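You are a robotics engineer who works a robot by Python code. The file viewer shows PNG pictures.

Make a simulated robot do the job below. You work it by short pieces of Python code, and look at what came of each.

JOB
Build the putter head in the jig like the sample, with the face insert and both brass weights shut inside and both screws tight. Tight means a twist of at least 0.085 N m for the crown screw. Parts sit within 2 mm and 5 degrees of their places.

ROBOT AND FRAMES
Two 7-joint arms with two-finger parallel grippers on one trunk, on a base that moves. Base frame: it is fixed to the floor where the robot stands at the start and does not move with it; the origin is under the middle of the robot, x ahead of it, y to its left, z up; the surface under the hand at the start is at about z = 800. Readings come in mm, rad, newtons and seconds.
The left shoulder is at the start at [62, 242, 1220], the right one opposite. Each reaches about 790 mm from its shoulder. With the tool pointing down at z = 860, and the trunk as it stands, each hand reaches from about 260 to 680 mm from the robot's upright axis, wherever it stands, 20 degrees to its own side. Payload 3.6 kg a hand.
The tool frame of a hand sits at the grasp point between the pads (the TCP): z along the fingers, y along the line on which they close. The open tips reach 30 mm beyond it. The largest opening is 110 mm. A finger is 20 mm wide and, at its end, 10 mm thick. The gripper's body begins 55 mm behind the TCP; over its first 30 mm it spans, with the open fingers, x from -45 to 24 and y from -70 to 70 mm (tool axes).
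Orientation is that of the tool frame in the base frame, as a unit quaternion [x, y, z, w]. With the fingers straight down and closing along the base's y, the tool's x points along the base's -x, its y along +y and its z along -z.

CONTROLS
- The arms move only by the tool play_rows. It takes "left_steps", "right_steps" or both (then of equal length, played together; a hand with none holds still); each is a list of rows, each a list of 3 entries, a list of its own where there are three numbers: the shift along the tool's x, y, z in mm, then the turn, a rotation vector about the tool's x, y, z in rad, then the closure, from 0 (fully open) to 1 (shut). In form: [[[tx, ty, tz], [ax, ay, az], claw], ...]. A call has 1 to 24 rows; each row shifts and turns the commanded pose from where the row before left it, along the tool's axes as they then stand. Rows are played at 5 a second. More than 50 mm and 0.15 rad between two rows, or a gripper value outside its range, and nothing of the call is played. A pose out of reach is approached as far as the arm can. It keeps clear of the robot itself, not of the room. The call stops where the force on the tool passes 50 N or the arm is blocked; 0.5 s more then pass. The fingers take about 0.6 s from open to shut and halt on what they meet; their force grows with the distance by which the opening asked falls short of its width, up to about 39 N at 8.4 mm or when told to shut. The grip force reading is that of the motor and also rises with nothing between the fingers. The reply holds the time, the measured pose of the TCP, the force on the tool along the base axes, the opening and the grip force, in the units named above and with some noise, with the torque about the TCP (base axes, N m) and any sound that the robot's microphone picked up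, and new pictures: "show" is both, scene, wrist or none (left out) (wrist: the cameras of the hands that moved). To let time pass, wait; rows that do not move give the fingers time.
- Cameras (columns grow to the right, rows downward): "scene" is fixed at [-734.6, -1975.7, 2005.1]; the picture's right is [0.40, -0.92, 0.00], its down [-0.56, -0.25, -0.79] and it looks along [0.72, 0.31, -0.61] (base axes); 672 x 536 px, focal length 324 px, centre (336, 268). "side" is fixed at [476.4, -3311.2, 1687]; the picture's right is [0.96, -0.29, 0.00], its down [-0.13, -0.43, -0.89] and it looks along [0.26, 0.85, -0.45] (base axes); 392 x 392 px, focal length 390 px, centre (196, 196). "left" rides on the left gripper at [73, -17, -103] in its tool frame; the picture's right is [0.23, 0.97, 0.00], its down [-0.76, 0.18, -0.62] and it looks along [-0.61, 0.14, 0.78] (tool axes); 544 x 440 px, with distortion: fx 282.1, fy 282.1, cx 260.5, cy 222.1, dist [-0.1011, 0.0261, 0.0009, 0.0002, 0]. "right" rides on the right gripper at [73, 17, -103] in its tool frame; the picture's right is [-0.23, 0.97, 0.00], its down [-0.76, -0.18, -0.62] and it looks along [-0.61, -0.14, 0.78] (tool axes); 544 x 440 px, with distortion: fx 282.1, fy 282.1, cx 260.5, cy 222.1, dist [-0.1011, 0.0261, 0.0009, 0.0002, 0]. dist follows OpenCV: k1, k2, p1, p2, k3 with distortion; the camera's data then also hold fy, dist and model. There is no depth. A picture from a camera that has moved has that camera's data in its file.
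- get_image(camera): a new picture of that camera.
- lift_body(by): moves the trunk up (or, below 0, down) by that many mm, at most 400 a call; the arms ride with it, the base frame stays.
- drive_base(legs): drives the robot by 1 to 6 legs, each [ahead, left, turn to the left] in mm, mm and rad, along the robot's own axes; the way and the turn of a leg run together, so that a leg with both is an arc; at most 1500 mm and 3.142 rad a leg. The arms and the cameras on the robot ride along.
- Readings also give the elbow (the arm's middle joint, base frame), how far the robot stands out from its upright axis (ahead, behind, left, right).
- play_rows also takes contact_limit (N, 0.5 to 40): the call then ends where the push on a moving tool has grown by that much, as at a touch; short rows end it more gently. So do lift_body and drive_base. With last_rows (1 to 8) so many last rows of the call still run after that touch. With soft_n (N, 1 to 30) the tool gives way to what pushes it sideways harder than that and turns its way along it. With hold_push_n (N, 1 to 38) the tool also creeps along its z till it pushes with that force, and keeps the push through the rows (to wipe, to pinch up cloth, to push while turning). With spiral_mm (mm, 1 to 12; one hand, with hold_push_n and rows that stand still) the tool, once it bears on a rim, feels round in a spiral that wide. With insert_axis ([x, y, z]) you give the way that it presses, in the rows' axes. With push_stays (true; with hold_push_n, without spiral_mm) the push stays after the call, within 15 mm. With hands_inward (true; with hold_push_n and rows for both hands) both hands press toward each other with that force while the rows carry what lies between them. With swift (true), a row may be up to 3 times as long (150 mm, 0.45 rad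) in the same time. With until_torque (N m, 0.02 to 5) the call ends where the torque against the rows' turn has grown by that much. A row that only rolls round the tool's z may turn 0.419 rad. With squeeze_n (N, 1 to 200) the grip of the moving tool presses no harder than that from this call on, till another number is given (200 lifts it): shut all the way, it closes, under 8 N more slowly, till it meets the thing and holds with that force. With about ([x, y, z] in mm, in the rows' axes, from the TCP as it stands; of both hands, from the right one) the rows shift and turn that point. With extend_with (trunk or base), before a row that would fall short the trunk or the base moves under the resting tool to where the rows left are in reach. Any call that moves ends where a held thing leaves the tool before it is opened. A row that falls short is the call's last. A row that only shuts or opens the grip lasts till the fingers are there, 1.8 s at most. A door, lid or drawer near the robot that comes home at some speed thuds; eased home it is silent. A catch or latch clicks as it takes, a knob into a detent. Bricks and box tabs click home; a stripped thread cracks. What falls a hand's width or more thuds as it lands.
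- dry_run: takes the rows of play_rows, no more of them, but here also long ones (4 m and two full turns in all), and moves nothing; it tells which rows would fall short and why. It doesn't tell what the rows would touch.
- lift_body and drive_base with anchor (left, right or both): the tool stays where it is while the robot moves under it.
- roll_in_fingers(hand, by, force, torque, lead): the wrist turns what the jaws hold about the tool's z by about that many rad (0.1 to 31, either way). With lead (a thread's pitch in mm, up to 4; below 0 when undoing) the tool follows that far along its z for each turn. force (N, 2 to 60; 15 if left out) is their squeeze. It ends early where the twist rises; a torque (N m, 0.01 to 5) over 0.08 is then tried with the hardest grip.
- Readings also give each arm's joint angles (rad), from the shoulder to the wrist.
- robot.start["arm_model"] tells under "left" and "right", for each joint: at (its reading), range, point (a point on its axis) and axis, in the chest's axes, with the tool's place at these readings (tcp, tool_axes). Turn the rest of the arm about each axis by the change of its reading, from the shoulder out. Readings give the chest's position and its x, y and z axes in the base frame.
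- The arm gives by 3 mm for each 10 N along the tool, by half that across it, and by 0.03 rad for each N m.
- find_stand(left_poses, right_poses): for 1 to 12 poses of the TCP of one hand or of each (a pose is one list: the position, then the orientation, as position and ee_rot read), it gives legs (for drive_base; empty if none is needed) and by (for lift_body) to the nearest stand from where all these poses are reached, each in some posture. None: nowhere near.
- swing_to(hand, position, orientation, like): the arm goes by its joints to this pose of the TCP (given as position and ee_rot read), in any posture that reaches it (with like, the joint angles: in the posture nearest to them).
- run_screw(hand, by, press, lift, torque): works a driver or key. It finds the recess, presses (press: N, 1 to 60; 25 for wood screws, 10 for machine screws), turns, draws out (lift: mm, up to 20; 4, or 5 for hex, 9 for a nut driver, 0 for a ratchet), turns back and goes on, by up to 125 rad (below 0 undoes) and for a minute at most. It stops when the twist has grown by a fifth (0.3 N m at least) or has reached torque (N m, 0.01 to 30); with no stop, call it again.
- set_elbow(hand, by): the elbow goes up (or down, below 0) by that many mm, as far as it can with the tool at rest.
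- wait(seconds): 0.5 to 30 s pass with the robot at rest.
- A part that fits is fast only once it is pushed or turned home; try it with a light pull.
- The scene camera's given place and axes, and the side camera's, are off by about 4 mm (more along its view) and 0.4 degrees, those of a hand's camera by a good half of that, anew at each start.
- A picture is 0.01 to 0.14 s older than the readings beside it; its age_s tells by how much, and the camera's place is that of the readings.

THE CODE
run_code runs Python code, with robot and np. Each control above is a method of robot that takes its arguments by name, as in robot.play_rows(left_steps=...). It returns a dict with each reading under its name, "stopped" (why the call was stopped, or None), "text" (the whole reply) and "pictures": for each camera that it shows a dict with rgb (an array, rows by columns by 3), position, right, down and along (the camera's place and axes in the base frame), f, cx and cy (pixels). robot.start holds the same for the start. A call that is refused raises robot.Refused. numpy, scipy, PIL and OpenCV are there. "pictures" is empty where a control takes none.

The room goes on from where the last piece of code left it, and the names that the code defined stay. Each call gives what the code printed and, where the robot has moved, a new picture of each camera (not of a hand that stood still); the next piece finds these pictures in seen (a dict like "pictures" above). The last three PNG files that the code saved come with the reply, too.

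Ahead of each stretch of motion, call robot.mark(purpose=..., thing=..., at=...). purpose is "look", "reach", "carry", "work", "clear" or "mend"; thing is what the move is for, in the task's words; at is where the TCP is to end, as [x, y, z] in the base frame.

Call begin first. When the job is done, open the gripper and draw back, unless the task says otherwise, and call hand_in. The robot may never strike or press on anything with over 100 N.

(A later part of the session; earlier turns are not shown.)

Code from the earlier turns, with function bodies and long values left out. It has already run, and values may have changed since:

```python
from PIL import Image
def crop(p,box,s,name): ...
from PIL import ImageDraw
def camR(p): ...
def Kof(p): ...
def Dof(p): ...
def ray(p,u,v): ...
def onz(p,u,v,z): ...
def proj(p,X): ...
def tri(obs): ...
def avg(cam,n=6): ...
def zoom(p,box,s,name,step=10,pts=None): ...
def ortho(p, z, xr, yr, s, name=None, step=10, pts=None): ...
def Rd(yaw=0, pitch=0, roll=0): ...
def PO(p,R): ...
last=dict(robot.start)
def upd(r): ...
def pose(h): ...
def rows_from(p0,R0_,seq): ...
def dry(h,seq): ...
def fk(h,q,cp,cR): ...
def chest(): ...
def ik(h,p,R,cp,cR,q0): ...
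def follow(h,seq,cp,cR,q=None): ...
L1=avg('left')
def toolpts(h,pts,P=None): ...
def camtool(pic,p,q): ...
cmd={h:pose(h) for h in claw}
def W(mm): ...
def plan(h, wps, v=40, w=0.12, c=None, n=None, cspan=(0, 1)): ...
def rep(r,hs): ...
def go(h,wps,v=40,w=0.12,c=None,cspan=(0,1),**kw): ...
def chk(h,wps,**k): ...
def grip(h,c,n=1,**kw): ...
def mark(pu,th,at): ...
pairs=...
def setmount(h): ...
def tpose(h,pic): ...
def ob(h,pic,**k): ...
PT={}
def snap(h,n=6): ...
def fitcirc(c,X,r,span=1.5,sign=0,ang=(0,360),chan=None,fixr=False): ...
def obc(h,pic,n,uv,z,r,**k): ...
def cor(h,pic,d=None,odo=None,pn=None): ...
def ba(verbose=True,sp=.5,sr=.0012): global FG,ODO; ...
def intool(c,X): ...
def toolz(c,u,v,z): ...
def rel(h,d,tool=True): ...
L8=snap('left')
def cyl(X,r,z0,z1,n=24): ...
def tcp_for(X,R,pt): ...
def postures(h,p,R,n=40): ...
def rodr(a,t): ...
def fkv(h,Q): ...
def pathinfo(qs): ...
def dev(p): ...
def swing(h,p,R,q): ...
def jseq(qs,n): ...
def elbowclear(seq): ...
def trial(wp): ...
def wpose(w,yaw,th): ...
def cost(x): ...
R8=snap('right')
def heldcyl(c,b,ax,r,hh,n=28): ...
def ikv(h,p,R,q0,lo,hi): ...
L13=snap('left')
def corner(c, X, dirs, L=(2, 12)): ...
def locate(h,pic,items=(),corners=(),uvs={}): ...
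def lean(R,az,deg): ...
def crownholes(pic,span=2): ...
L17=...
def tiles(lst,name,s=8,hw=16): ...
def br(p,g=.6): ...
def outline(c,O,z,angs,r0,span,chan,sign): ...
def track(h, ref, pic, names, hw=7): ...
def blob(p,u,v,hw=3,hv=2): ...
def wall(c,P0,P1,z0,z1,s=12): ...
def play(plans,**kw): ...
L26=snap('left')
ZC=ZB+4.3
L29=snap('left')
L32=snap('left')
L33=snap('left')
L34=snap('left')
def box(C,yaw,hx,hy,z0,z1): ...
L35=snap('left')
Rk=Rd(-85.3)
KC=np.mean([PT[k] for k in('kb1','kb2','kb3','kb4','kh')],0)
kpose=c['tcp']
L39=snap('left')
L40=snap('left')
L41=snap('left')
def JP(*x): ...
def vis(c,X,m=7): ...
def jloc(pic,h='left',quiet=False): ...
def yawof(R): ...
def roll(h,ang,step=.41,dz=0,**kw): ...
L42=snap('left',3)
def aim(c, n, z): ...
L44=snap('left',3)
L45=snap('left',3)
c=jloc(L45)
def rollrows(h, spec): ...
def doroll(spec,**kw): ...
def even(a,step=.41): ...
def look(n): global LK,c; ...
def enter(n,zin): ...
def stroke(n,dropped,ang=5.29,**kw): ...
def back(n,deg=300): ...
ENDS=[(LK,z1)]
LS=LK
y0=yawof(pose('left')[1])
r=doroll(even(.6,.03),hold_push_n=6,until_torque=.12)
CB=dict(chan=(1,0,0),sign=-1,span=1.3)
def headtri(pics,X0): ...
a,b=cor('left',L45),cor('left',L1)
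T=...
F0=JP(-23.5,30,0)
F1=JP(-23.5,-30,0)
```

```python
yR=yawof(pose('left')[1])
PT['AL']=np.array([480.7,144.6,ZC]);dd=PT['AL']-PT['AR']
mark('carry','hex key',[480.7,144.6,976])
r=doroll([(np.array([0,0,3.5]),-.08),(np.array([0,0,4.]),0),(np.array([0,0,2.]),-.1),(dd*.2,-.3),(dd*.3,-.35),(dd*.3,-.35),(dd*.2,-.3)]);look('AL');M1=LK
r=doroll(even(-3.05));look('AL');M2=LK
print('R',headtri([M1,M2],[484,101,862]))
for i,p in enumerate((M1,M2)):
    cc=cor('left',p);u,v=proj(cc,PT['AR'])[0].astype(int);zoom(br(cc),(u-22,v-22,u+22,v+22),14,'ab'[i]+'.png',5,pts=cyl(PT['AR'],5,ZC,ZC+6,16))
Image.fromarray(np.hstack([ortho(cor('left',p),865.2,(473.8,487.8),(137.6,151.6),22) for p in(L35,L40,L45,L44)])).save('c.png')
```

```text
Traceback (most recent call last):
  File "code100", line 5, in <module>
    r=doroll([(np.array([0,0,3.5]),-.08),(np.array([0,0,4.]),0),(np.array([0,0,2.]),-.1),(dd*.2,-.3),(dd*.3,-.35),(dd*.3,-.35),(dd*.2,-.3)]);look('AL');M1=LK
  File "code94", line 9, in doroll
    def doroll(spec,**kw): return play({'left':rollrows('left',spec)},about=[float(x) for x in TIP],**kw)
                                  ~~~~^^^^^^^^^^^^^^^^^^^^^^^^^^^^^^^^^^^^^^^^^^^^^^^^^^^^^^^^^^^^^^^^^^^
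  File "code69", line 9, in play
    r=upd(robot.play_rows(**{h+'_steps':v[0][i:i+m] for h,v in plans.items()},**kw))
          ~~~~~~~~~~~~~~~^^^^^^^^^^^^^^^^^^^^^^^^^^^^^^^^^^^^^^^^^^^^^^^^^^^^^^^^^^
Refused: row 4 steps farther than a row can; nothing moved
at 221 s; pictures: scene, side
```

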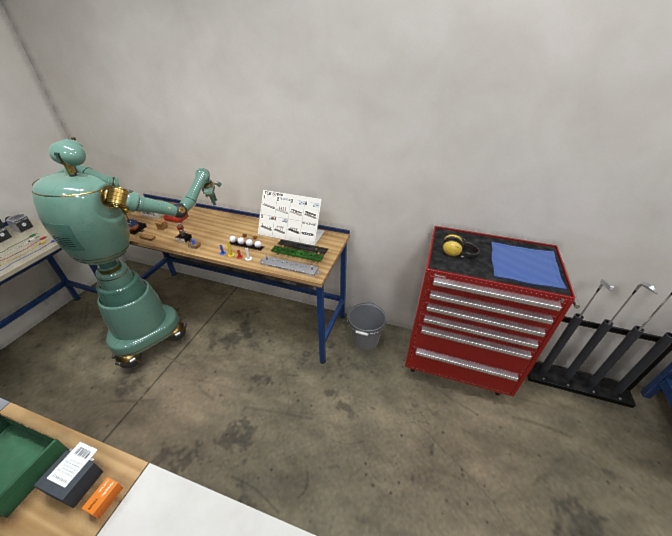

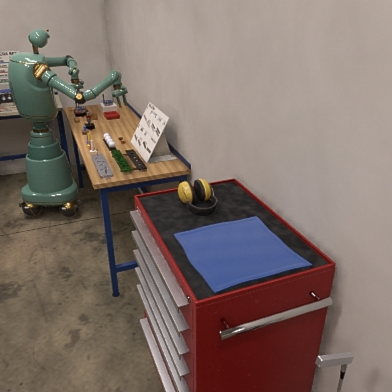

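```python
r=doroll([(np.array([0,0,3.5]),-.08),(np.array([0,0,4.]),0),(np.array([0,0,2.]),-.1),(dd*.2,-.14),(dd*.3,-.14),(dd*.3,-.14),(dd*.2,-.14)]);look('AL');M1=LK
r=doroll(even(-3.8));look('AL');M2=LK
print('R',headtri([M1,M2],[484,101,862]))
for i,p in enumerate((M1,M2)):
    cc=cor('left',p);u,v=proj(cc,PT['AR'])[0].astype(int);zoom(br(cc),(u-22,v-22,u+22,v+22),14,'ab'[i]+'.png',5,pts=cyl(PT['AR'],5,ZC,ZC+6,16))
Image.fromarray(np.hstack([ortho(cor('left',p),865.2,(473.8,487.8),(137.6,151.6),22)[:300,:300] for p in(L35,L40,L45,L44)])).save('c.png')
```

```text
t 222.7 stopped None {"left joints allow a turn about the tool's z of": [1.571, -4.887]}
left p [481.5 145.  976.5] err [-0.1  0.5 -0. ] rot err [ 0.35 -0.02  0.01] F [0.4, -0.8, -0.4] M [0.0, -0.02, -0.01] w 17.4 g 38.8 q [1.777, 0.637, -1.852, 2.283, 1.955, -1.623, -1.545] elb [424.1, 417.3, 1233.1]
tcp [481.23 143.46 976.6 ] minus cmd [-0.35 -1.05  0.1 ] n 23 rms 2.14
   screw in tool [ -0.69  -0.15 105.01] yaw 159.1
t 225.2 stopped None {"left joints allow a turn about the tool's z of": [5.411, -1.047]}
left p [481.  143.9 975.1] err [ 0.8 -1.2 -1.4] rot err [ 0.03 -0.04 -0.18] F [-0.2, 0.0, -0.4] M [0.03, 0.04, -0.01] w 17.4 g 38.6 q [2.154, 0.469, -2.257, 2.286, 1.913, -1.131, 2.086] elb [432.1, 376.6, 1328.3]
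tcp [480.03 144.16 975.05] minus cmd [-0.15 -0.96 -1.45] n 24 rms 0.95
   screw in tool [ -0.44  -0.13 105.  ] yaw 16.5
   [484.1  100.89 860.6 ] 4.78 0.05
   [484.12 100.73 860.6 ] 5.01 0.04
R (array([484.1, 100.8, 860.6]), [0.1, 0.1])
at 225 s; pictures: scene, left, side, a.png, b.png, c.png
```

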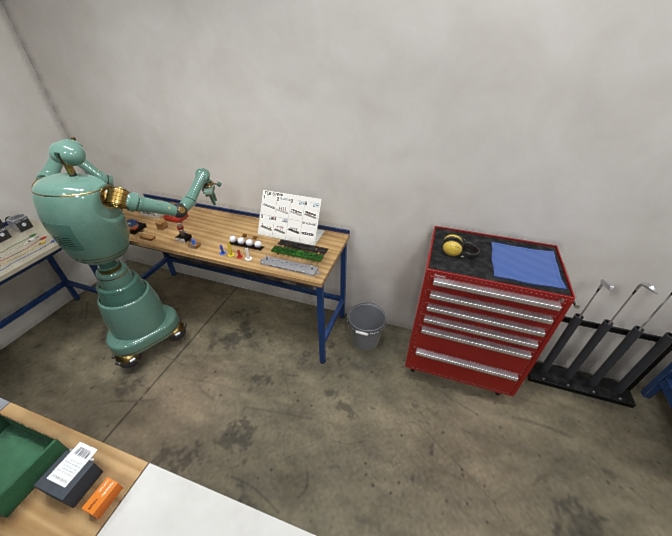

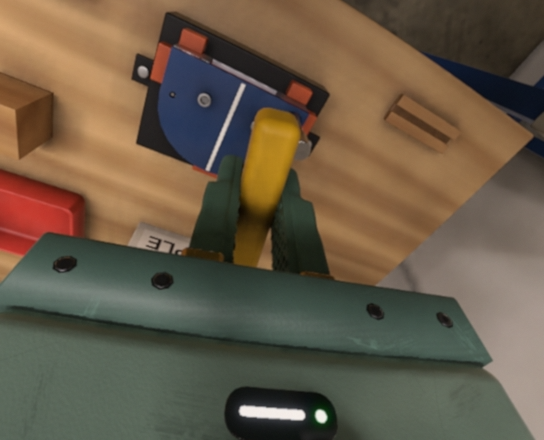

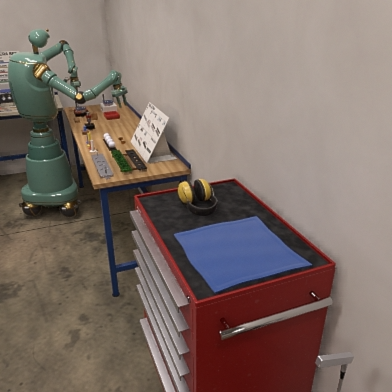

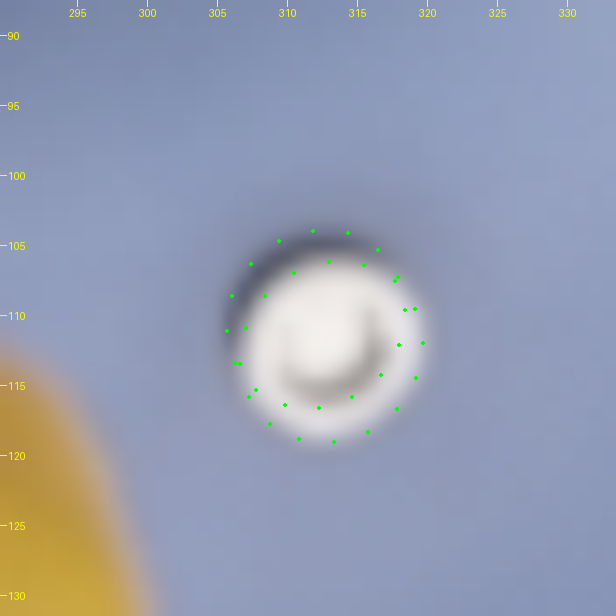

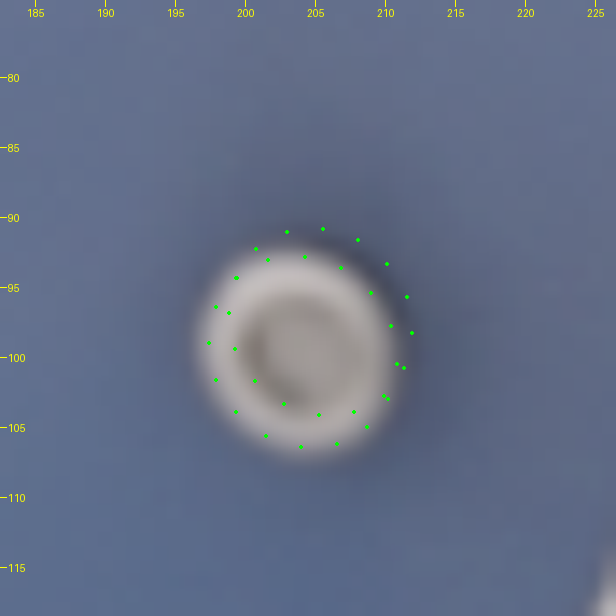

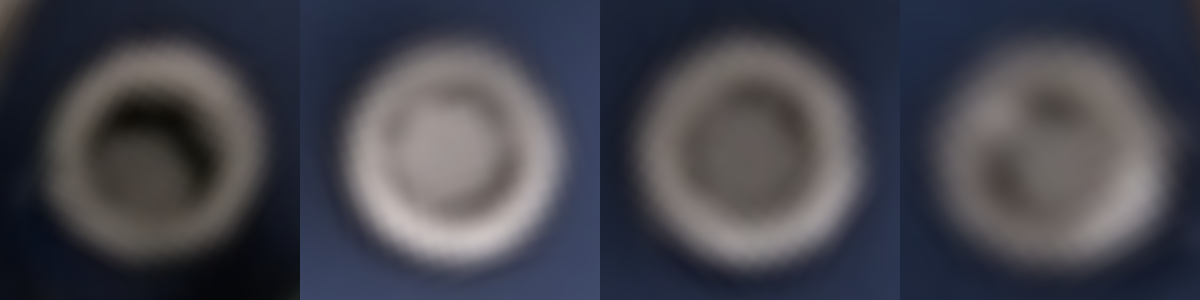

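```python
mark('work','crown screw',[480.5,144.6,966])
p1,R1_=aim(c,'AL',974)
r=go('left',[(p1,R1_),(p1-[0,0,5],R1_)],v=1.5,contact_limit=5);z=look('AL')
r,z1=stroke('AL',z<971.3);print('Z',z1)
```

```text
t 227.2 stopped stopped in row 7 (left hand): the force on the tool changed by as much as was asked; the commanded pose now lies on the row's line, as far along as the tool got {"left joints allow a turn about the tool's z of": [5.411, -1.047], 'stopped in row 7 (left hand)': "the force on the tool changed by as much as was asked; the commanded pose now lies on the row's line, as far along as the tool got"}
left p [478.9 144.5 972.9] err [-1.1 -1.1  0. ] rot err [ 0.3  -0.38  0.17] F [0.6, 0.5, -0.3] M [0.01, 0.0, -0.01] w 17.4 g 38.6 q [2.15, 0.469, -2.262, 2.293, 1.892, -1.126, 2.105] elb [431.7, 378.1, 1331.6]
tcp [479.38 144.24 972.87] minus cmd [-0.67 -1.4  -0.02] n 24 rms 1.09
   screw in tool [ -0.6   -0.23 105.01] yaw 16.8
t 231.1 stopped None {"left joints allow a turn about the tool's z of": [0.0, -6.283]}
left p [479.6 145.4 970. ] err [-0.7  0.5 -2.9] rot err [-0.09 -0.52 -0.52] F [1.9, 0.9, 6.9] M [-0.02, -0.09, 0.01] w 17.4 g 38.8 q [1.621, 0.672, -1.717, 2.288, 1.941, -1.758, -3.005] elb [415.7, 426.1, 1195.1]
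tcp [480.2  144.49 969.03] minus cmd [-0.15 -0.44 -3.87] n 30 rms 1.05
   screw in tool [ -0.45   0.24 105.  ] yaw 73.1
Z 969.0250208785026
at 231 s; pictures: scene, left, side
```

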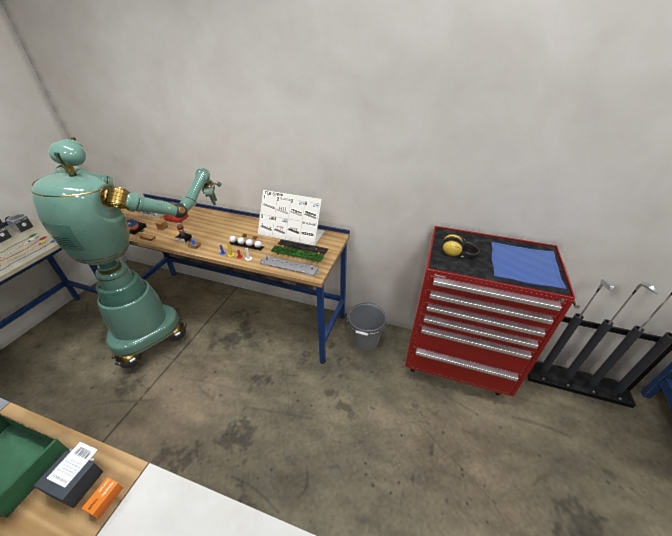

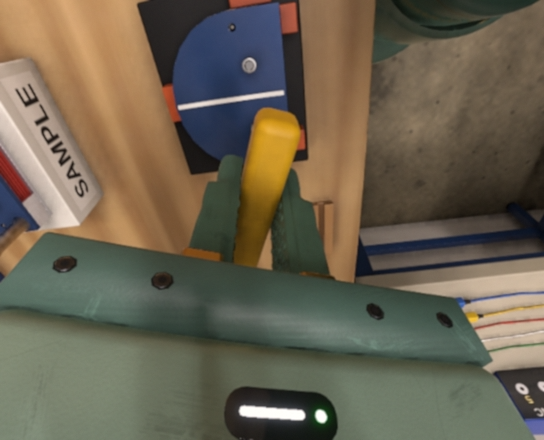

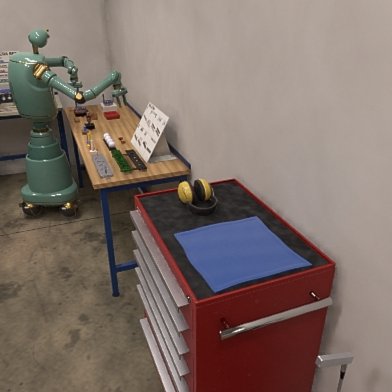

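```python
PT['AL']=np.array([480.4,144.7,ZC])
for i in range(2):
    back('AL');z=enter('AL',z1-.1);print('ENTER',z-z1)
    r,z1n=stroke('AL',z-z1<1,ang=5.1 if i==0 else 5.25);print('ADV',z1-z1n,z1n);z1=z1n
    if r['stopped']: break
```

```text
t 234.7 stopped None {"left joints allow a turn about the tool's z of": [5.411, -1.047]}
left p [479.2 145.6 975. ] err [-0.8 -0.  -5.4] rot err [ 0.07 -0.41 -0.29] F [-0.3, -0.7, 0.5] M [0.0, 0.0, -0.01] w 17.4 g 38.8 q [2.162, 0.468, -2.272, 2.295, 1.901, -1.11, 2.079] elb [430.2, 376.1, 1332.5]
tcp [479.34 144.15 973.85] minus cmd [-0.71 -1.49 -6.54] n 24 rms 0.71
   screw in tool [ -0.78   0.19 105.  ] yaw 16.2
t 235.8 stopped None {"left joints allow a turn about the tool's z of": [5.411, -1.047]}
left p [479.  146.  970.2] err [-1.3 -0.3 -5.1] rot err [ 0.11 -0.27 -0.18] F [-1.1, -0.5, -0.5] M [-0.12, 0.06, -0.01] w 17.4 g 39.4 q [2.15, 0.466, -2.278, 2.288, 1.888, -1.105, 2.079] elb [428.7, 376.7, 1325.8]
tcp [479.89 144.56 969.17] minus cmd [-0.41 -1.7  -6.09] n 23 rms 0.73
   screw in tool [ -0.37   0.2  105.  ] yaw 16.2
ENTER 0.14662076249237543
t 238.9 stopped None {"left joints allow a turn about the tool's z of": [0.175, -6.109]}
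left p [480.2 144.6 968. ] err [-0.4 -0.5 -7.3] rot err [ 0.04 -0.57 -0.1 ] F [0.7, -0.7, 3.4] M [-0.04, -0.11, 0.02] w 17.4 g 39.1 q [1.656, 0.665, -1.758, 2.288, 1.932, -1.717, -2.822] elb [421.7, 425.9, 1200.1]
tcp [479.84 143.85 968.43] minus cmd [-0.72 -1.28 -6.83] n 27 rms 0.88
   screw in tool [ -0.97   0.11 105.  ] yaw 84.2
ADV 0.5921238256190691 968.4328970528835
t 242.7 stopped None {"left joints allow a turn about the tool's z of": [5.585, -0.873]}
left p [479.2 145.1 974.6] err [-0.9 -0.7 -8.2] rot err [ 0.17 -0.03  0.02] F [0.4, 0.1, -1.0] M [-0.03, -0.02, -0.01] w 17.4 g 39.0 q [2.161, 0.461, -2.278, 2.283, 1.909, -1.103, 2.257] elb [432.8, 374.4, 1331.9]
tcp [480.08 143.9  973.91] minus cmd [-0.05 -1.88 -8.85] n 28 rms 0.89
   screw in tool [ -0.76   0.28 105.  ] yaw 27.1
t 243.9 stopped None {"left joints allow a turn about the tool's z of": [5.585, -0.873]}
left p [480.2 145.6 968.9] err [ 0.5 -0.9 -8.1] rot err [ 0.03  0.15 -0.12] F [0.2, -1.3, 0.5] M [-0.17, 0.01, 0.0] w 17.4 g 38.9 q [2.145, 0.464, -2.285, 2.281, 1.887, -1.096, 2.257] elb [431.3, 377.1, 1329.5]
tcp [480.44 144.77 968.41] minus cmd [ 0.79 -1.74 -8.58] n 26 rms 0.82
   screw in tool [ -0.5    0.22 105.  ] yaw 27.1
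ENTER -0.02437012365874125
t 247.0 stopped None {"left joints allow a turn about the tool's z of": [0.349, -6.109]}
left p [480.  143.5 968.1] err [-0.1 -1.9 -8.9] rot err [ 0.49 -0.3  -0.38] F [-0.3, 0.7, 4.0] M [0.06, 0.04, -0.01] w 17.4 g 38.6 q [1.656, 0.66, -1.766, 2.283, 1.929, -1.712, -2.793] elb [420.0, 423.9, 1203.6]
tcp [480.29 143.4  967.85] minus cmd [ 0.21 -1.97 -9.14] n 28 rms 1.19
   screw in tool [ -1.01   0.23 105.  ] yaw 86.0
ADV 0.5856894868326208 967.8472075660509
at 247 s; pictures: scene, left, side
```

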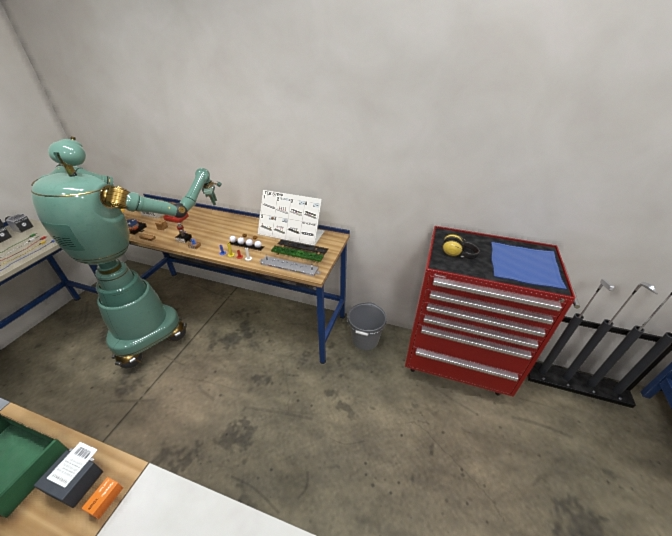

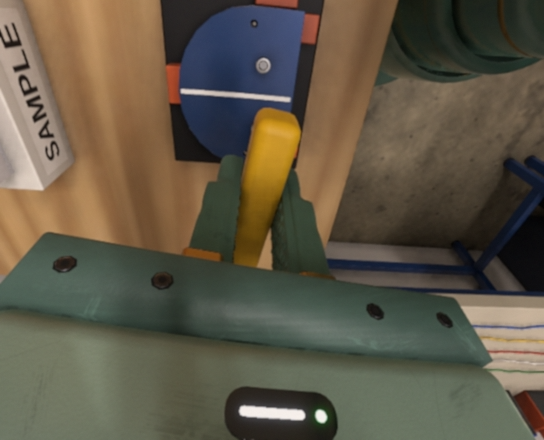

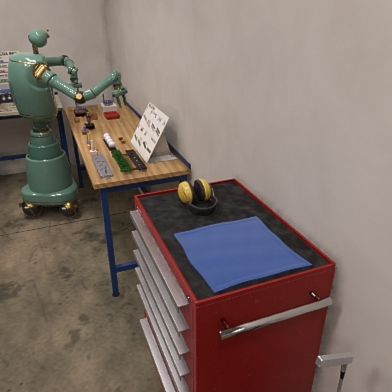

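```python
mark('work','crown screw',[480,144,967])
zb=back('AL'); z=enter('AL',z1-.1); print('in',z,z-z1, last['left_wrist_force'])
r,z1=stroke('AL',z-z1<1,ang=5.25,step=.25,tq=.15); print(r['stopped'],z1,last['left_moment'],last['left_wrist_force'],r.get('sound'))
print(r['text'][:600])
```

```text
t 250.9 stopped None {"left joints allow a turn about the tool's z of": [5.585, -0.873]}
left p [479.3 146.  973.2] err [ -0.3   0.  -11.3] rot err [ 0.03 -0.33 -0.04] F [0.5, -0.6, -0.9] M [0.01, 0.01, -0.04] w 17.4 g 39.1 q [2.129, 0.48, -2.26, 2.285, 1.887, -1.129, 2.311] elb [433.6, 379.9, 1326.3]
tcp [479.81 144.92 972.64] minus cmd [  0.19  -1.07 -11.85] n 28 rms 0.87
   screw in tool [ -0.31  -0.18 105.  ] yaw 29.1
t 252.2 stopped None {"left joints allow a turn about the tool's z of": [5.585, -0.873]}
left p [478.5 146.6 969.1] err [ -0.9   0.9 -10.3] rot err [-0.06 -0.57 -0.15] F [0.9, 1.1, 0.2] M [0.02, -0.11, -0.02] w 17.4 g 39.6 q [2.117, 0.476, -2.265, 2.288, 1.857, -1.122, 2.325] elb [430.4, 379.0, 1322.8]
tcp [479.27 144.38 967.38] minus cmd [ -0.14  -1.28 -12.02] n 27 rms 0.71
   screw in tool [ -0.64   0.25 105.  ] yaw 29.1
in 967.3751565386826 -0.4720510273682521 [0.9, 1.1, 0.2]
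t 256.9 stopped None {"left joints allow a turn about the tool's z of": [0.349, -6.109]}
left p [479.3 143.4 966.4] err [ -0.9  -1.7 -13. ] rot err [ 0.46 -0.18 -0.09] F [0.6, 0.3, 3.7] M [0.04, -0.07, 0.02] w 17.4 g 39.2 q [1.637, 0.656, -1.756, 2.272, 1.929, -1.726, -2.751] elb [423.1, 421.0, 1199.5]
tcp [480.4  143.17 966.59] minus cmd [  0.19  -1.92 -12.8 ] n 26 rms 1.14
   screw in tool [-1.0800e+00 -4.0000e-02  1.0501e+02] yaw 88.2
None 966.5914128893368 [0.04, -0.07, 0.02] [0.6, 0.3, 3.7] None
t: 256.9
left_position: [479.3, 143.4, 966.4]
left_ee_rot: [-0.696, 0.718, 0.002, 0.001]
left_wrist_force: [0.6, 0.3, 3.7]
left_moment: [0.04, -0.07, 0.02]
left_width: 17.4
left_grasp_force: 39.2
left_joint angles: [1.637, 0.656, -1.756, 2.272, 1.929, -1.726, -2.751]
left_elbow: [423.1, 421.0, 1199.5]
right_position: [794.4, -401.0, 1001.9]
right_ee_rot: [0.864, -0.496, 0.084, -0.03]
right_wrist_force: [0.7, 0.1, -0.8]
right_moment: [0.04, -0.06, -0.02]
right_width: 39.5
right_grasp_force: 0.0
right_joint angles: [0.911, 0.578, -0.045, 1.325, 2.576, 2.559, 0.047]
right_elbow: [506.0, -394.7, 1
at 257 s; pictures: scene, side
```

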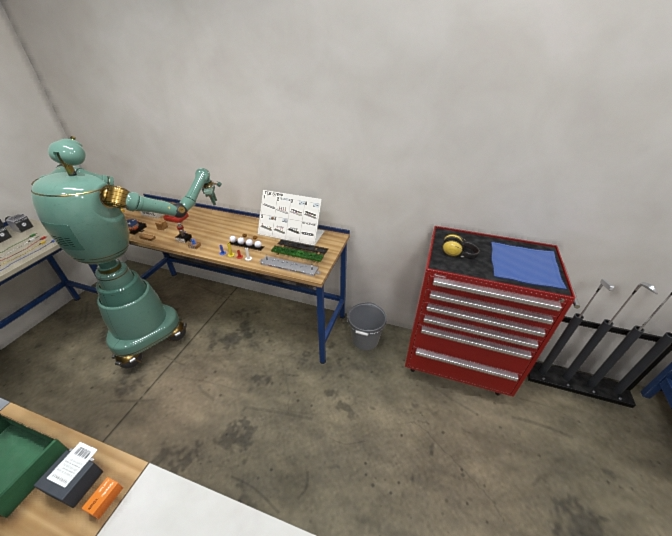

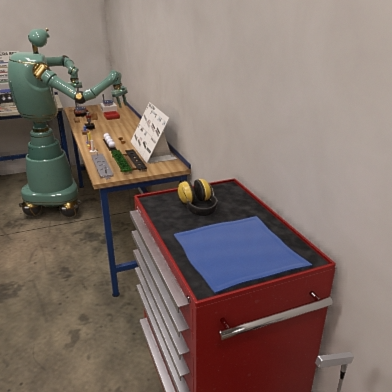

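```python
zb=back('AL'); z=enter('AL',z1-.1); print('in',z,z-z1, last['left_wrist_force'])
dr=z-z1<1
r,z1=stroke('AL',dr,ang=5.25 if dr else 4.8,step=.22,tq=.15); print(r['stopped'],z1,last['left_moment'],last['left_wrist_force'],r.get('sound'))
print(r['text'][:300])
```

```text
t 260.7 stopped None {"left joints allow a turn about the tool's z of": [5.585, -0.873]}
left p [480.2 144.1 971.5] err [  0.5  -1.6 -15.4] rot err [-0.01 -0.32  0.04] F [0.6, 0.1, -0.8] M [0.02, 0.01, 0.0] w 17.4 g 39.1 q [2.155, 0.456, -2.29, 2.283, 1.888, -1.087, 2.335] elb [435.0, 372.2, 1337.4]
tcp [479.82 144.29 971.4 ] minus cmd [  0.09  -1.4  -15.49] n 27 rms 1.03
   screw in tool [ -1.09   0.11 105.  ] yaw 31.4
t 262.0 stopped None {"left joints allow a turn about the tool's z of": [5.585, -0.698]}
left p [479.  145.4 967.3] err [ -0.5  -0.6 -14.5] rot err [ 0.22 -0.18 -0.21] F [0.9, -0.5, -0.8] M [-0.06, 0.0, -0.01] w 17.4 g 39.1 q [2.142, 0.45, -2.295, 2.281, 1.864, -1.084, 2.346] elb [433.6, 373.7, 1330.0]
tcp [479.64 143.98 966.17] minus cmd [  0.12  -1.99 -15.61] n 27 rms 0.89
   screw in tool [ -0.61   0.18 105.  ] yaw 31.2
in 966.1730009523719 -0.41841193696484424 [0.9, -0.5, -0.8]
t 267.4 stopped stopped in row 24 (left hand): the torque grew by the amount asked; the commanded pose is now the measured one {"left joints allow a turn about the tool's z of": [0.524, -5.76], 'stopped in row 24 (left hand)': 'the torque grew by the amount asked; the commanded pose is now the measured one'}
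left p [480.2 145.7 966.6] err [0. 0. 0.] rot err [0. 0. 0.] F [0.0, 0.0, -0.9] M [-0.03, -0.03, 0.0] w 17.4 g 38.8 q [1.682, 0.658, -1.806, 2.281, 1.906, -1.663, -2.55] elb [421.8, 425.6, 1212.1]
tcp [479.86 143.76 966.48] minus cmd [-0.34 -1.94 -0.12] n 29 rms 1.44
   screw in tool [-1.09e+00 -8.00e-02  1.05e+02] yaw 101.1
stopped in row 24 (left hand): the torque grew by the amount asked; the commanded pose is now the measured one 966.4849664668527 [-0.03, -0.03, 0.0] [0.0, 0.0, -0.9] None
t: 267.4
left_position: [480.2, 145.7, 966.6]
left_ee_rot: [0.771, -0.637, 0.003, -0.001]
left_wrist_force: [0.0, 0.0, -0.9]
left_moment: [-0.03, -0.03, 0.0]
left_width: 17.4
left_grasp_force: 38.8
left_joint angles: [1.682, 0.658, -1.806, 2.281, 1.906, -1.663, -2.55]
left_elbow: [421.8, 425.6, 1212
at 267 s; pictures: scene, left, side
```

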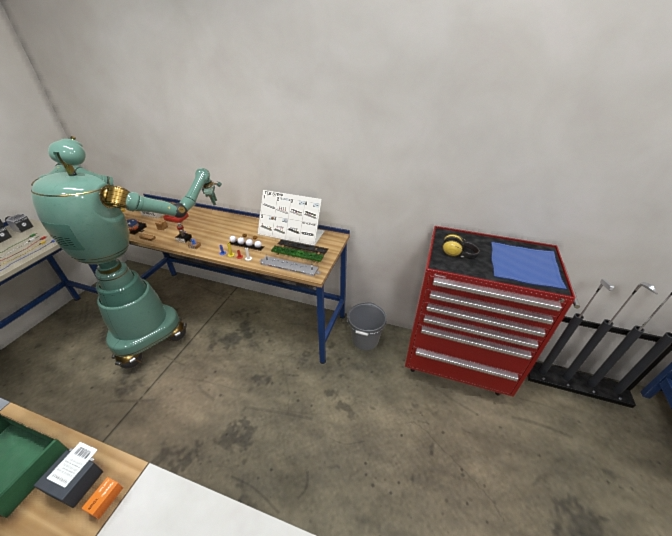

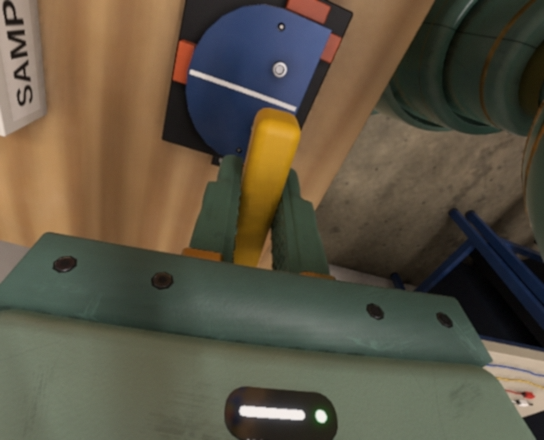

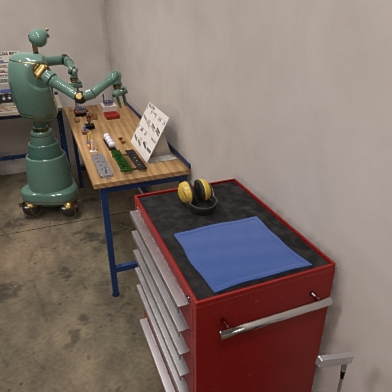

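```python
r=doroll(even(.48,.03),hold_push_n=6,until_torque=.14); z1=look('AL'); print(r['stopped'],z1,r.get('sound'))
print(r['text'][:300])
```

```text
t 269.3 stopped stopped in row 7 (left hand): the torque grew by the amount asked; the commanded pose is now the measured one {"left joints allow a turn about the tool's z of": [0.349, -5.934], 'stopped in row 7 (left hand)': 'the torque grew by the amount asked; the commanded pose is now the measured one'}
left p [480.  145.3 966.3] err [0. 0. 0.] rot err [0. 0. 0.] F [1.0, 0.8, 1.7] M [-0.01, -0.06, 0.03] w 17.4 g 38.9 q [1.669, 0.66, -1.792, 2.286, 1.899, -1.681, -2.688] elb [419.3, 424.2, 1209.2]
tcp [479.76 143.85 966.47] minus cmd [-0.24 -1.45  0.17] n 29 rms 0.79
   screw in tool [ -0.96   0.49 105.  ] yaw 92.4
stopped in row 7 (left hand): the torque grew by the amount asked; the commanded pose is now the measured one 966.465638465261 None
t: 269.3
left_position: [480.0, 145.3, 966.3]
left_ee_rot: [0.721, -0.693, 0.005, -0.002]
left_wrist_force: [1.0, 0.8, 1.7]
left_moment: [-0.01, -0.06, 0.03]
left_width: 17.4
left_grasp_force: 38.9
left_joint angles: [1.669, 0.66, -1.792, 2.286, 1.899, -1.681, -2.688]
left_elbow: [419.3, 424.2, 1209
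at 269 s; pictures: scene, left, side
```

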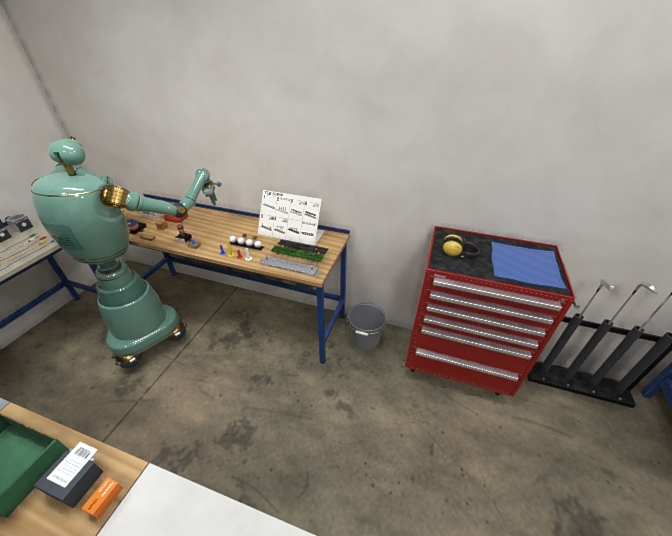

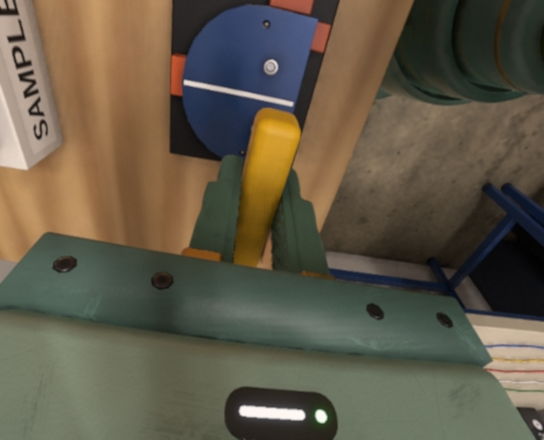

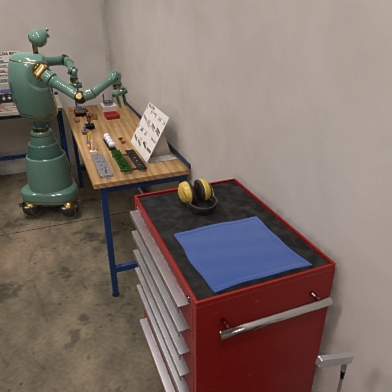

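```python
def mom(n=8):
    M=[];F=[]
    for i in range(n):
        r=robot.wait(seconds=.5);M.append(r['left_moment']);F.append(r['left_wrist_force'])
    M=np.array(M);print('M',M.mean(0).round(3),'sd',M.std(0).round(3),'Mz',M[:,2],'F',np.mean(F,0).round(2));return r
r=mom(6)
```

```text
M [-0.018 -0.05   0.047] sd [0.012 0.019 0.016] Mz [0.04 0.06 0.05 0.04 0.07 0.02] F [0.92 0.12 1.22]
at 272 s; pictures: scene, side
```

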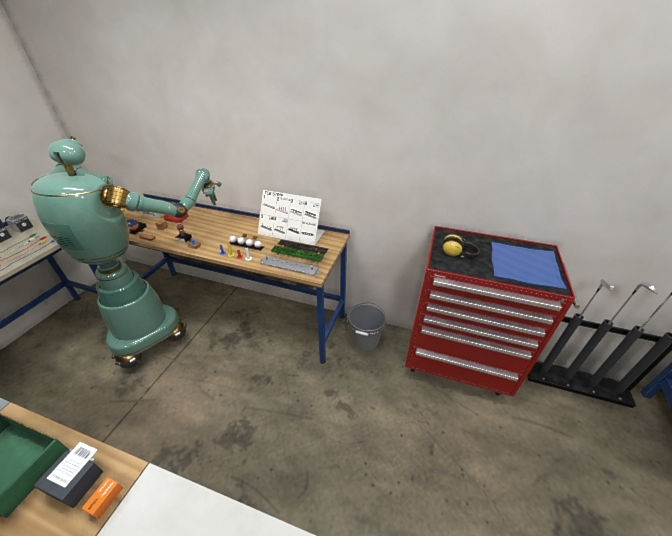

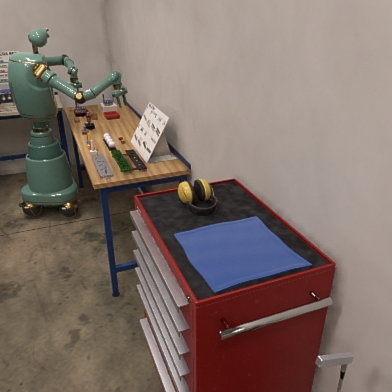

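```python
r=doroll(even(.02,.01),until_torque=.15); print(r['stopped'],r.get('sound'))
r=mom(4)
```

```text
t 273.4 stopped stopped in row 2 (left hand): the torque grew by the amount asked; the commanded pose is now the measured one {"left joints allow a turn about the tool's z of": [0.349, -5.934], 'stopped in row 2 (left hand)': 'the torque grew by the amount asked; the commanded pose is now the measured one'}
left p [480.1 145.7 966.3] err [0. 0. 0.] rot err [-0.17 -0.16  0.5 ] F [0.2, 0.0, -1.4] M [-0.02, 0.03, 0.1] w 17.4 g 38.8 q [1.665, 0.663, -1.789, 2.286, 1.899, -1.679, -2.704] elb [419.4, 425.8, 1205.2]
stopped in row 2 (left hand): the torque grew by the amount asked; the commanded pose is now the measured one None
M [-0.015  0.058  0.082] sd [0.015 0.008 0.008] Mz [0.09 0.08 0.09 0.07] F [ 0.45 -0.12 -1.85]
at 275 s; pictures: scene, side
```

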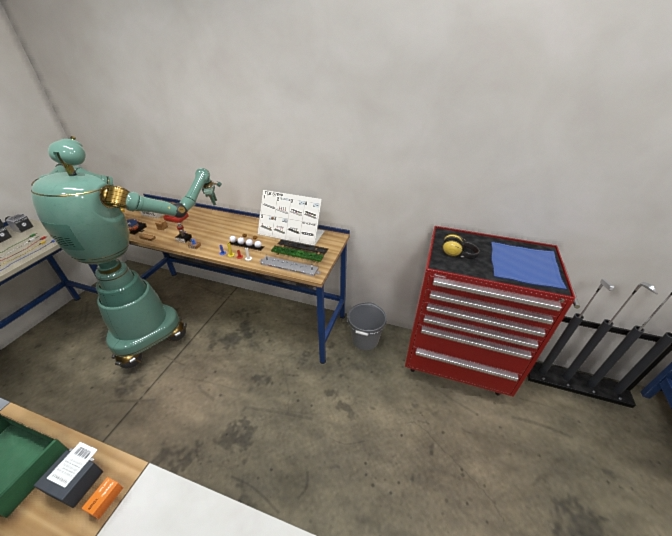

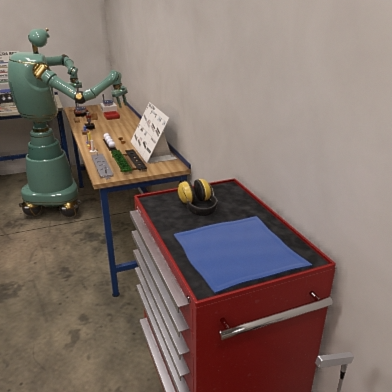

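```python
print(kpose, KC, yawof(Rk))
P=[p[0] for p in pairs['left'][-8:]]
from PIL import Image
im=np.hstack([np.asarray(P[-3]['rgb']),np.asarray(P[-4]['rgb'])]).astype(np.uint8)
Image.fromarray(im).resize((im.shape[1]*3//2,im.shape[0]*3//2),Image.LANCZOS).save('a.png')
```

```text
(array([593.06782534, -57.77689529, 912.87766549]), Rotation.from_matrix(array([[-0.0819617 ,  0.99663145, -0.00283419],
                            [ 0.99663091,  0.0819696 ,  0.00279401],
                            [ 0.00301691, -0.00259564, -0.99999208]]))) [592.52308957 -58.08059977 854.44523911] -85.3
at 275 s; pictures: a.png
```

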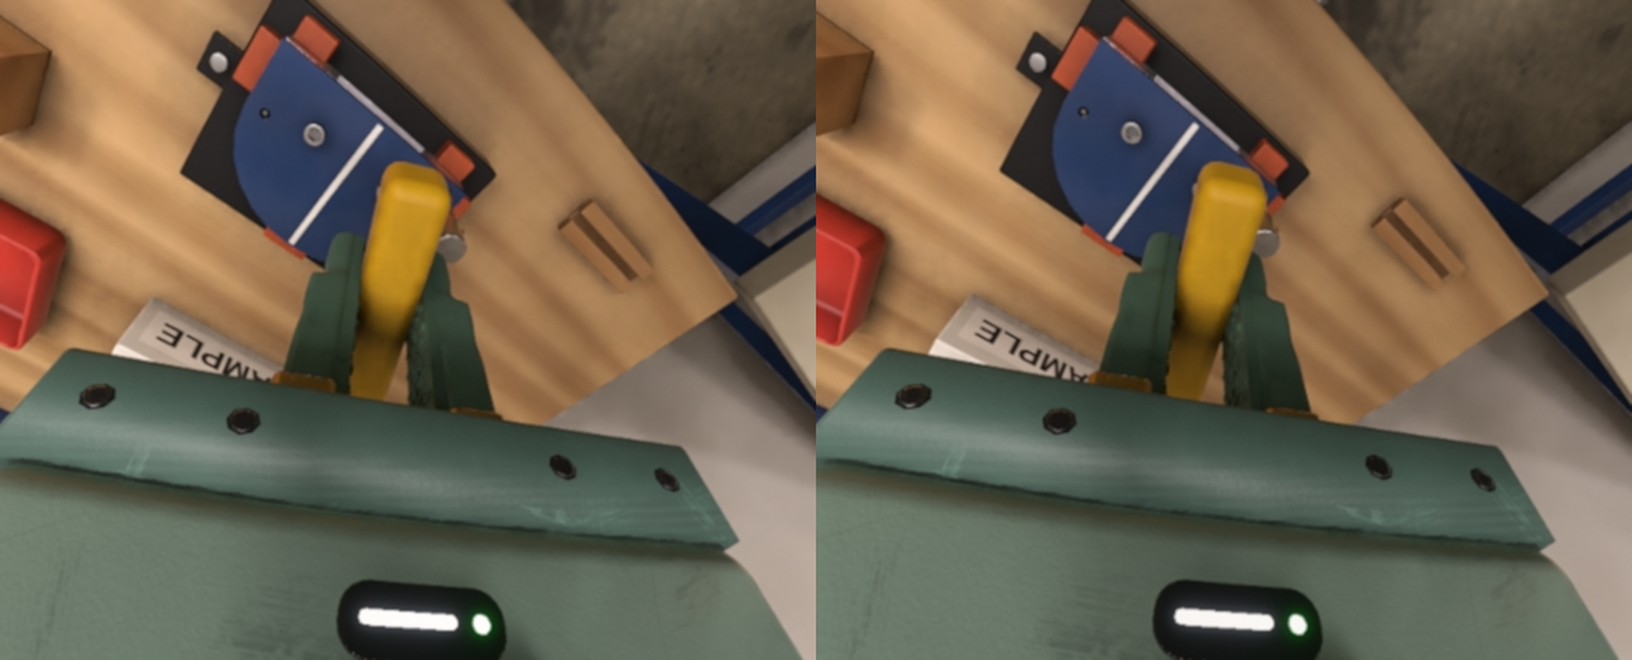

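```python
mark('carry','hex key',[593,-58,913])
p0,R0=pose('left');cmd['left']=(p0,R0)
tot=-np.radians((-85.3+360)-yawof(R0));print(np.degrees(tot))
spec=[(np.array([0,0,2.]),-.07),(np.array([0,0,6.]),0)]
n=22;a=(tot+.07)/n
s=np.linspace(0,1,n+1)
Zs=22*np.sin(np.minimum(s*2.2,1)*np.pi/2);Ys=-42*np.clip((s-.15)/.85,0,1)**1.6;Xs=-Ys*.5
Q=np.c_[Xs,Ys,Zs]
spec+=[(Q[i+1]-Q[i],a) for i in range(n)]
print(a)
r=doroll(spec);z=look('AL');LA=LK
zoom(LK,(150,0,370,170),5,'a.png',step=20)
```

```text
-183.0818261807621
-0.14206275760992063
t 280.7 stopped None {"left joints allow a turn about the tool's z of": [3.665, -3.142]}
left p [500.4 104.3 996.3] err [-1.2 -0.9  0. ] rot err [-0.13 -0.34 -0.08] F [-0.3, -0.4, -0.6] M [0.02, 0.01, 0.0] w 17.4 g 39.2 q [2.073, 0.408, -2.086, 2.189, 2.011, -1.269, 0.361] elb [447.2, 359.5, 1320.0]
tcp [500.65 104.5  996.34] minus cmd [-0.97 -0.74  0.05] n 29 rms 1.66
   screw in tool [ 42.68 -18.48 104.35] yaw -85.2
at 281 s; pictures: scene, left, side, a.png
```

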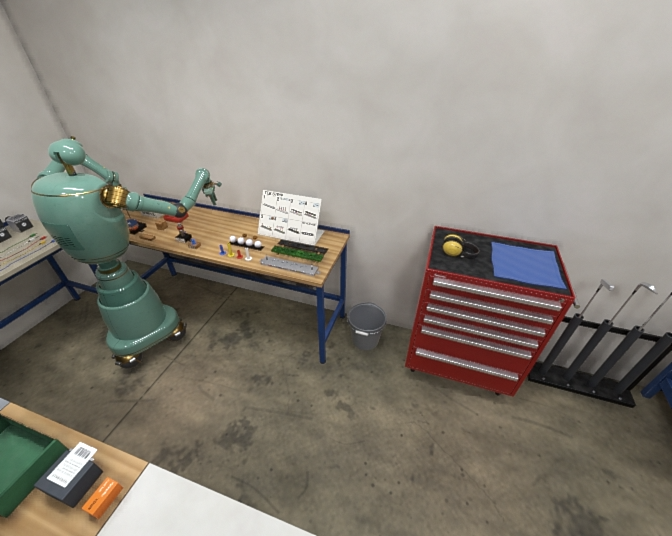

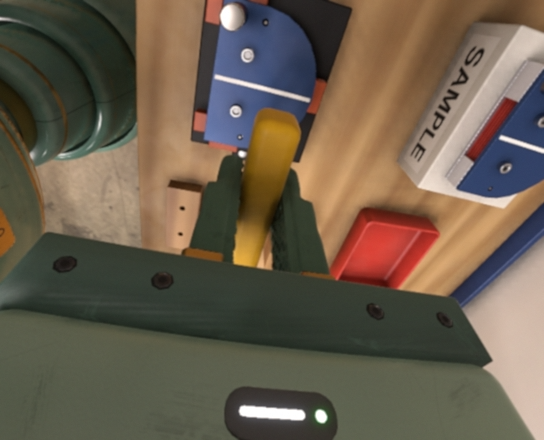

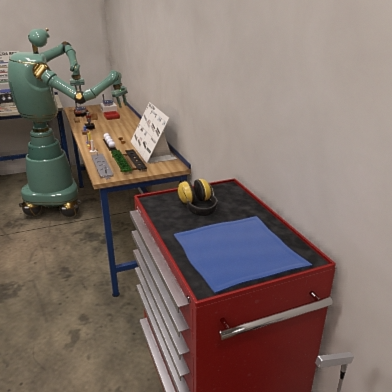

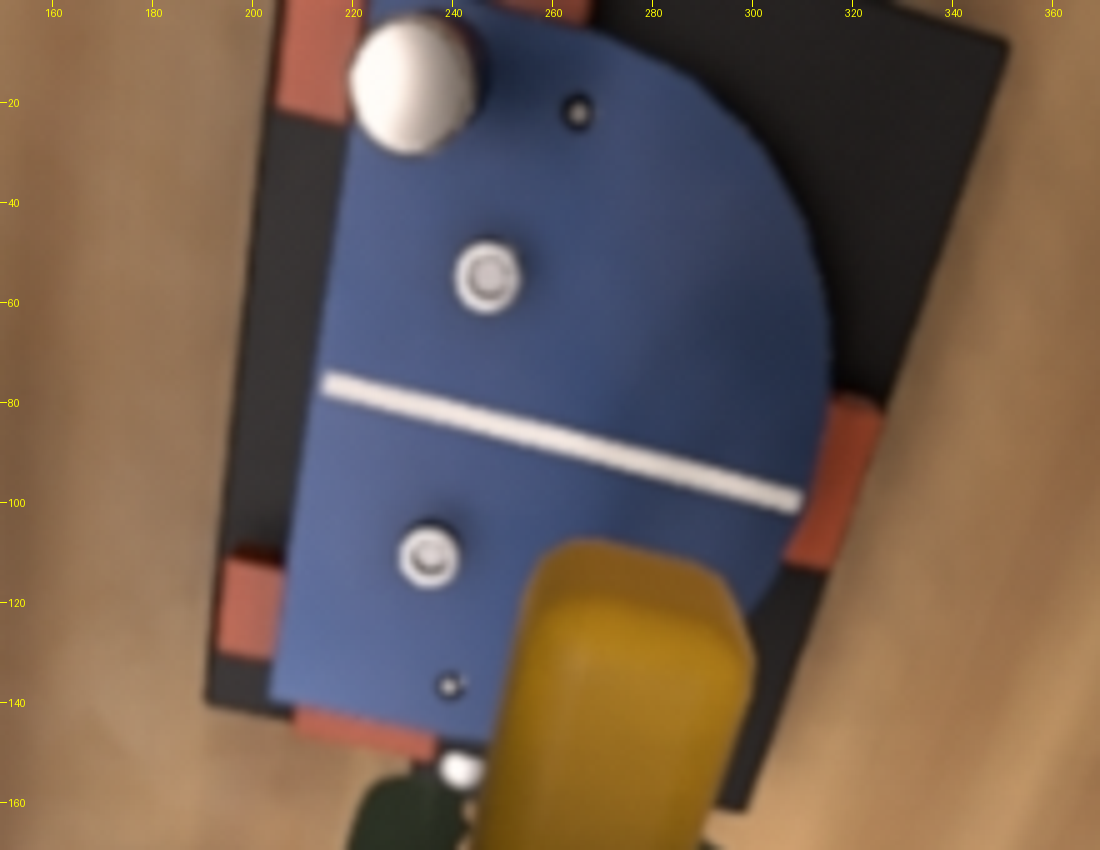

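```python
zoom(LA,(390,10,544,220),5,'a.png',step=20)
names=[k for k,v in globals().items() if isinstance(v,dict) and 'rgb' in v]
print(names)
print({k:np.round(v,1).tolist() for k,v in PT.items()})
```

```text
['S0', 'D0', 'L0', 'L1', 'R1', 'L2', 'L3', 'c', 'b', 'L4', 'L5', 'c4', 'L6', 'L7', 'L8', 'R2', 'R3', 'R4', 'R5', 'p', 'R6', 'R7', 'R8', 'L9', 'c5', 'R9', 'R10', 'R11', 'R12', 'L10', 'L11', 'L12', 'L13', 'L14', 'L15', 'L16', 'R13', 'R14', 'R15', 'R16', 'L17', 'pic', 'R17', 'L18', 'cl', 'R18', 'L19', 'R19', 'L20', 'R20', 'L21', 'L22', 'L23', 'c2', 'L24', 'L25', 'L26', 'L27', 'L28', 'L29', 'L30', 'L31', 'L32', 'L33', 'L34', 'L35', 'L36', 'L37', 'L38', 'L39', 'D1', 'L40', 'L41', 'L42', 'L43', 'L44', 'L45', 'LK', 'LS', 'M1', 'M2', 'cc', 'LA']
{'pkR': [513.5, 103.3, 850.4], 'pkL': [509.8, 147.1, 850.4], 'jc': [550.7, 200.1, 828.7], 'bolt': [490.9, 207.5, 807.3], 'ear': [501.7, 218.0, 803.6], 'i1': [413.6, 330.1, 820.6], 'i2': [407.7, 329.6, 820.6], 'i3': [413.2, 264.1, 820.6], 'i4': [419.2, 264.7, 820.6], 'r1': [423.6, 337.6, 809.6], 'r2': [396.2, 335.3, 809.6], 'r4': [430.5, 259.5, 809.6], 'hL': [479.9, 144.7, 850.5], 'cL': [453.4, 176.4, 850.4], 'bl': [465.0, 155.0, 850.5], 'ht': [812.2, -367.1, 861.2], 'cpA': [791.2, -367.1, 804.9], 'csA': [799.1, -343.2, 804.9], 'ccB': [823.0, -265.2, 804.9], 'st': [822.0, -321.0, 805.0], 'w2': [894.5, -246.4, 815.0], 'hR': [483.6, 100.8, 850.5], 'cR': [462.4, 64.7, 850.5], 'jr': [562.7, 58.1, 828.5], 'csB': [799.1, -299.4, 804.9], 'cpB': [791.1, -275.3, 805.0], 'w1': [512.9, -157.4, 813.5], 'sA': [452.1, -48.7, 822.1], 'bk1': [478.0, -118.7, 816.2], 'bk2': [469.5, -19.1, 816.1], 'bk3': [430.1, -22.8, 816.1], 'kb1': [565.8, -35.7, 854.5], 'kh': [593.0, -58.3, 854.5], 'kb0': [566.4, -35.6, 800.8], 'sB': [456.1, -93.0, 822.1], 'bk4':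 [438.5, -121.8, 816.2], 'ear2': [478.5, 215.9, 803.9], 'ear3': [517.0, 32.3, 804.3], 'HR': [484.3, 101.1, 854.7], 'HL': [480.4, 144.7, 854.7], 'S1': [460.3, 120.7, 854.7], 'S2': [540.8, 127.7, 854.7], 'jf': [448.6, 48.7, 828.5], 'kb2': [569.6, -84.6, 854.4], 'kb3': [615.3, -31.3, 854.4], 'kb4': [618.9, -80.5, 854.4], 'jl': [436.8, 190.6, 828.5], 'PB': [494.0, 77.7, 854.7], 'PA': [486.1, 169.3, 854.7], 'ear4': [493.7, 30.4, 804.0], 'AR': [484.0, 101.0, 854.7], 'AL': [480.4, 144.7, 854.7]}
at 281 s; pictures: a.png
```

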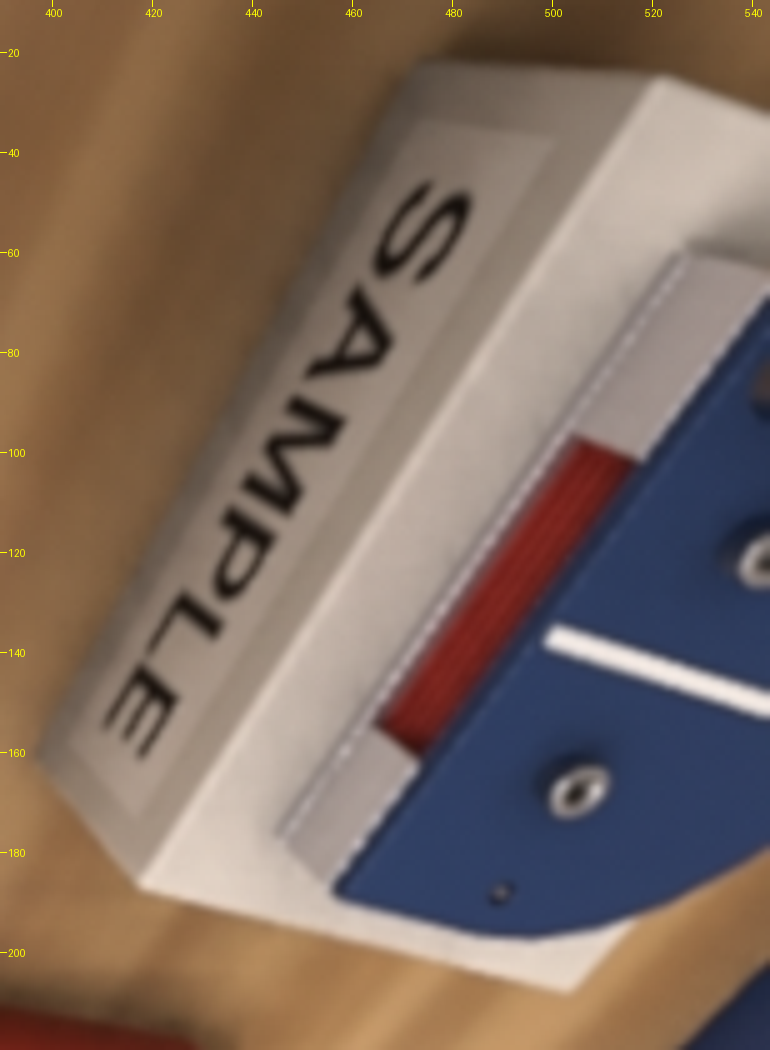

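```python
def sheet(ns,name,cols=3):
    ims=[]
    for n in ns:
        im=Image.fromarray(np.asarray(globals()[n]['rgb']).astype(np.uint8));ImageDraw.Draw(im).text((5,420),n,fill=(255,255,0));ims.append(np.array(im))
    while len(ims)%cols: ims.append(ims[0]*0)
    Image.fromarray(np.vstack([np.hstack(ims[i:i+cols]) for i in range(0,len(ims),cols)])).save(name)
sheet(['L%d'%i for i in range(0,9)],'a.png');sheet(['L%d'%i for i in range(9,18)],'b.png');sheet(['R%d'%i for i in range(6,18)],'c.png',4)
```

```text
at 281 s; pictures: a.png, b.png
```

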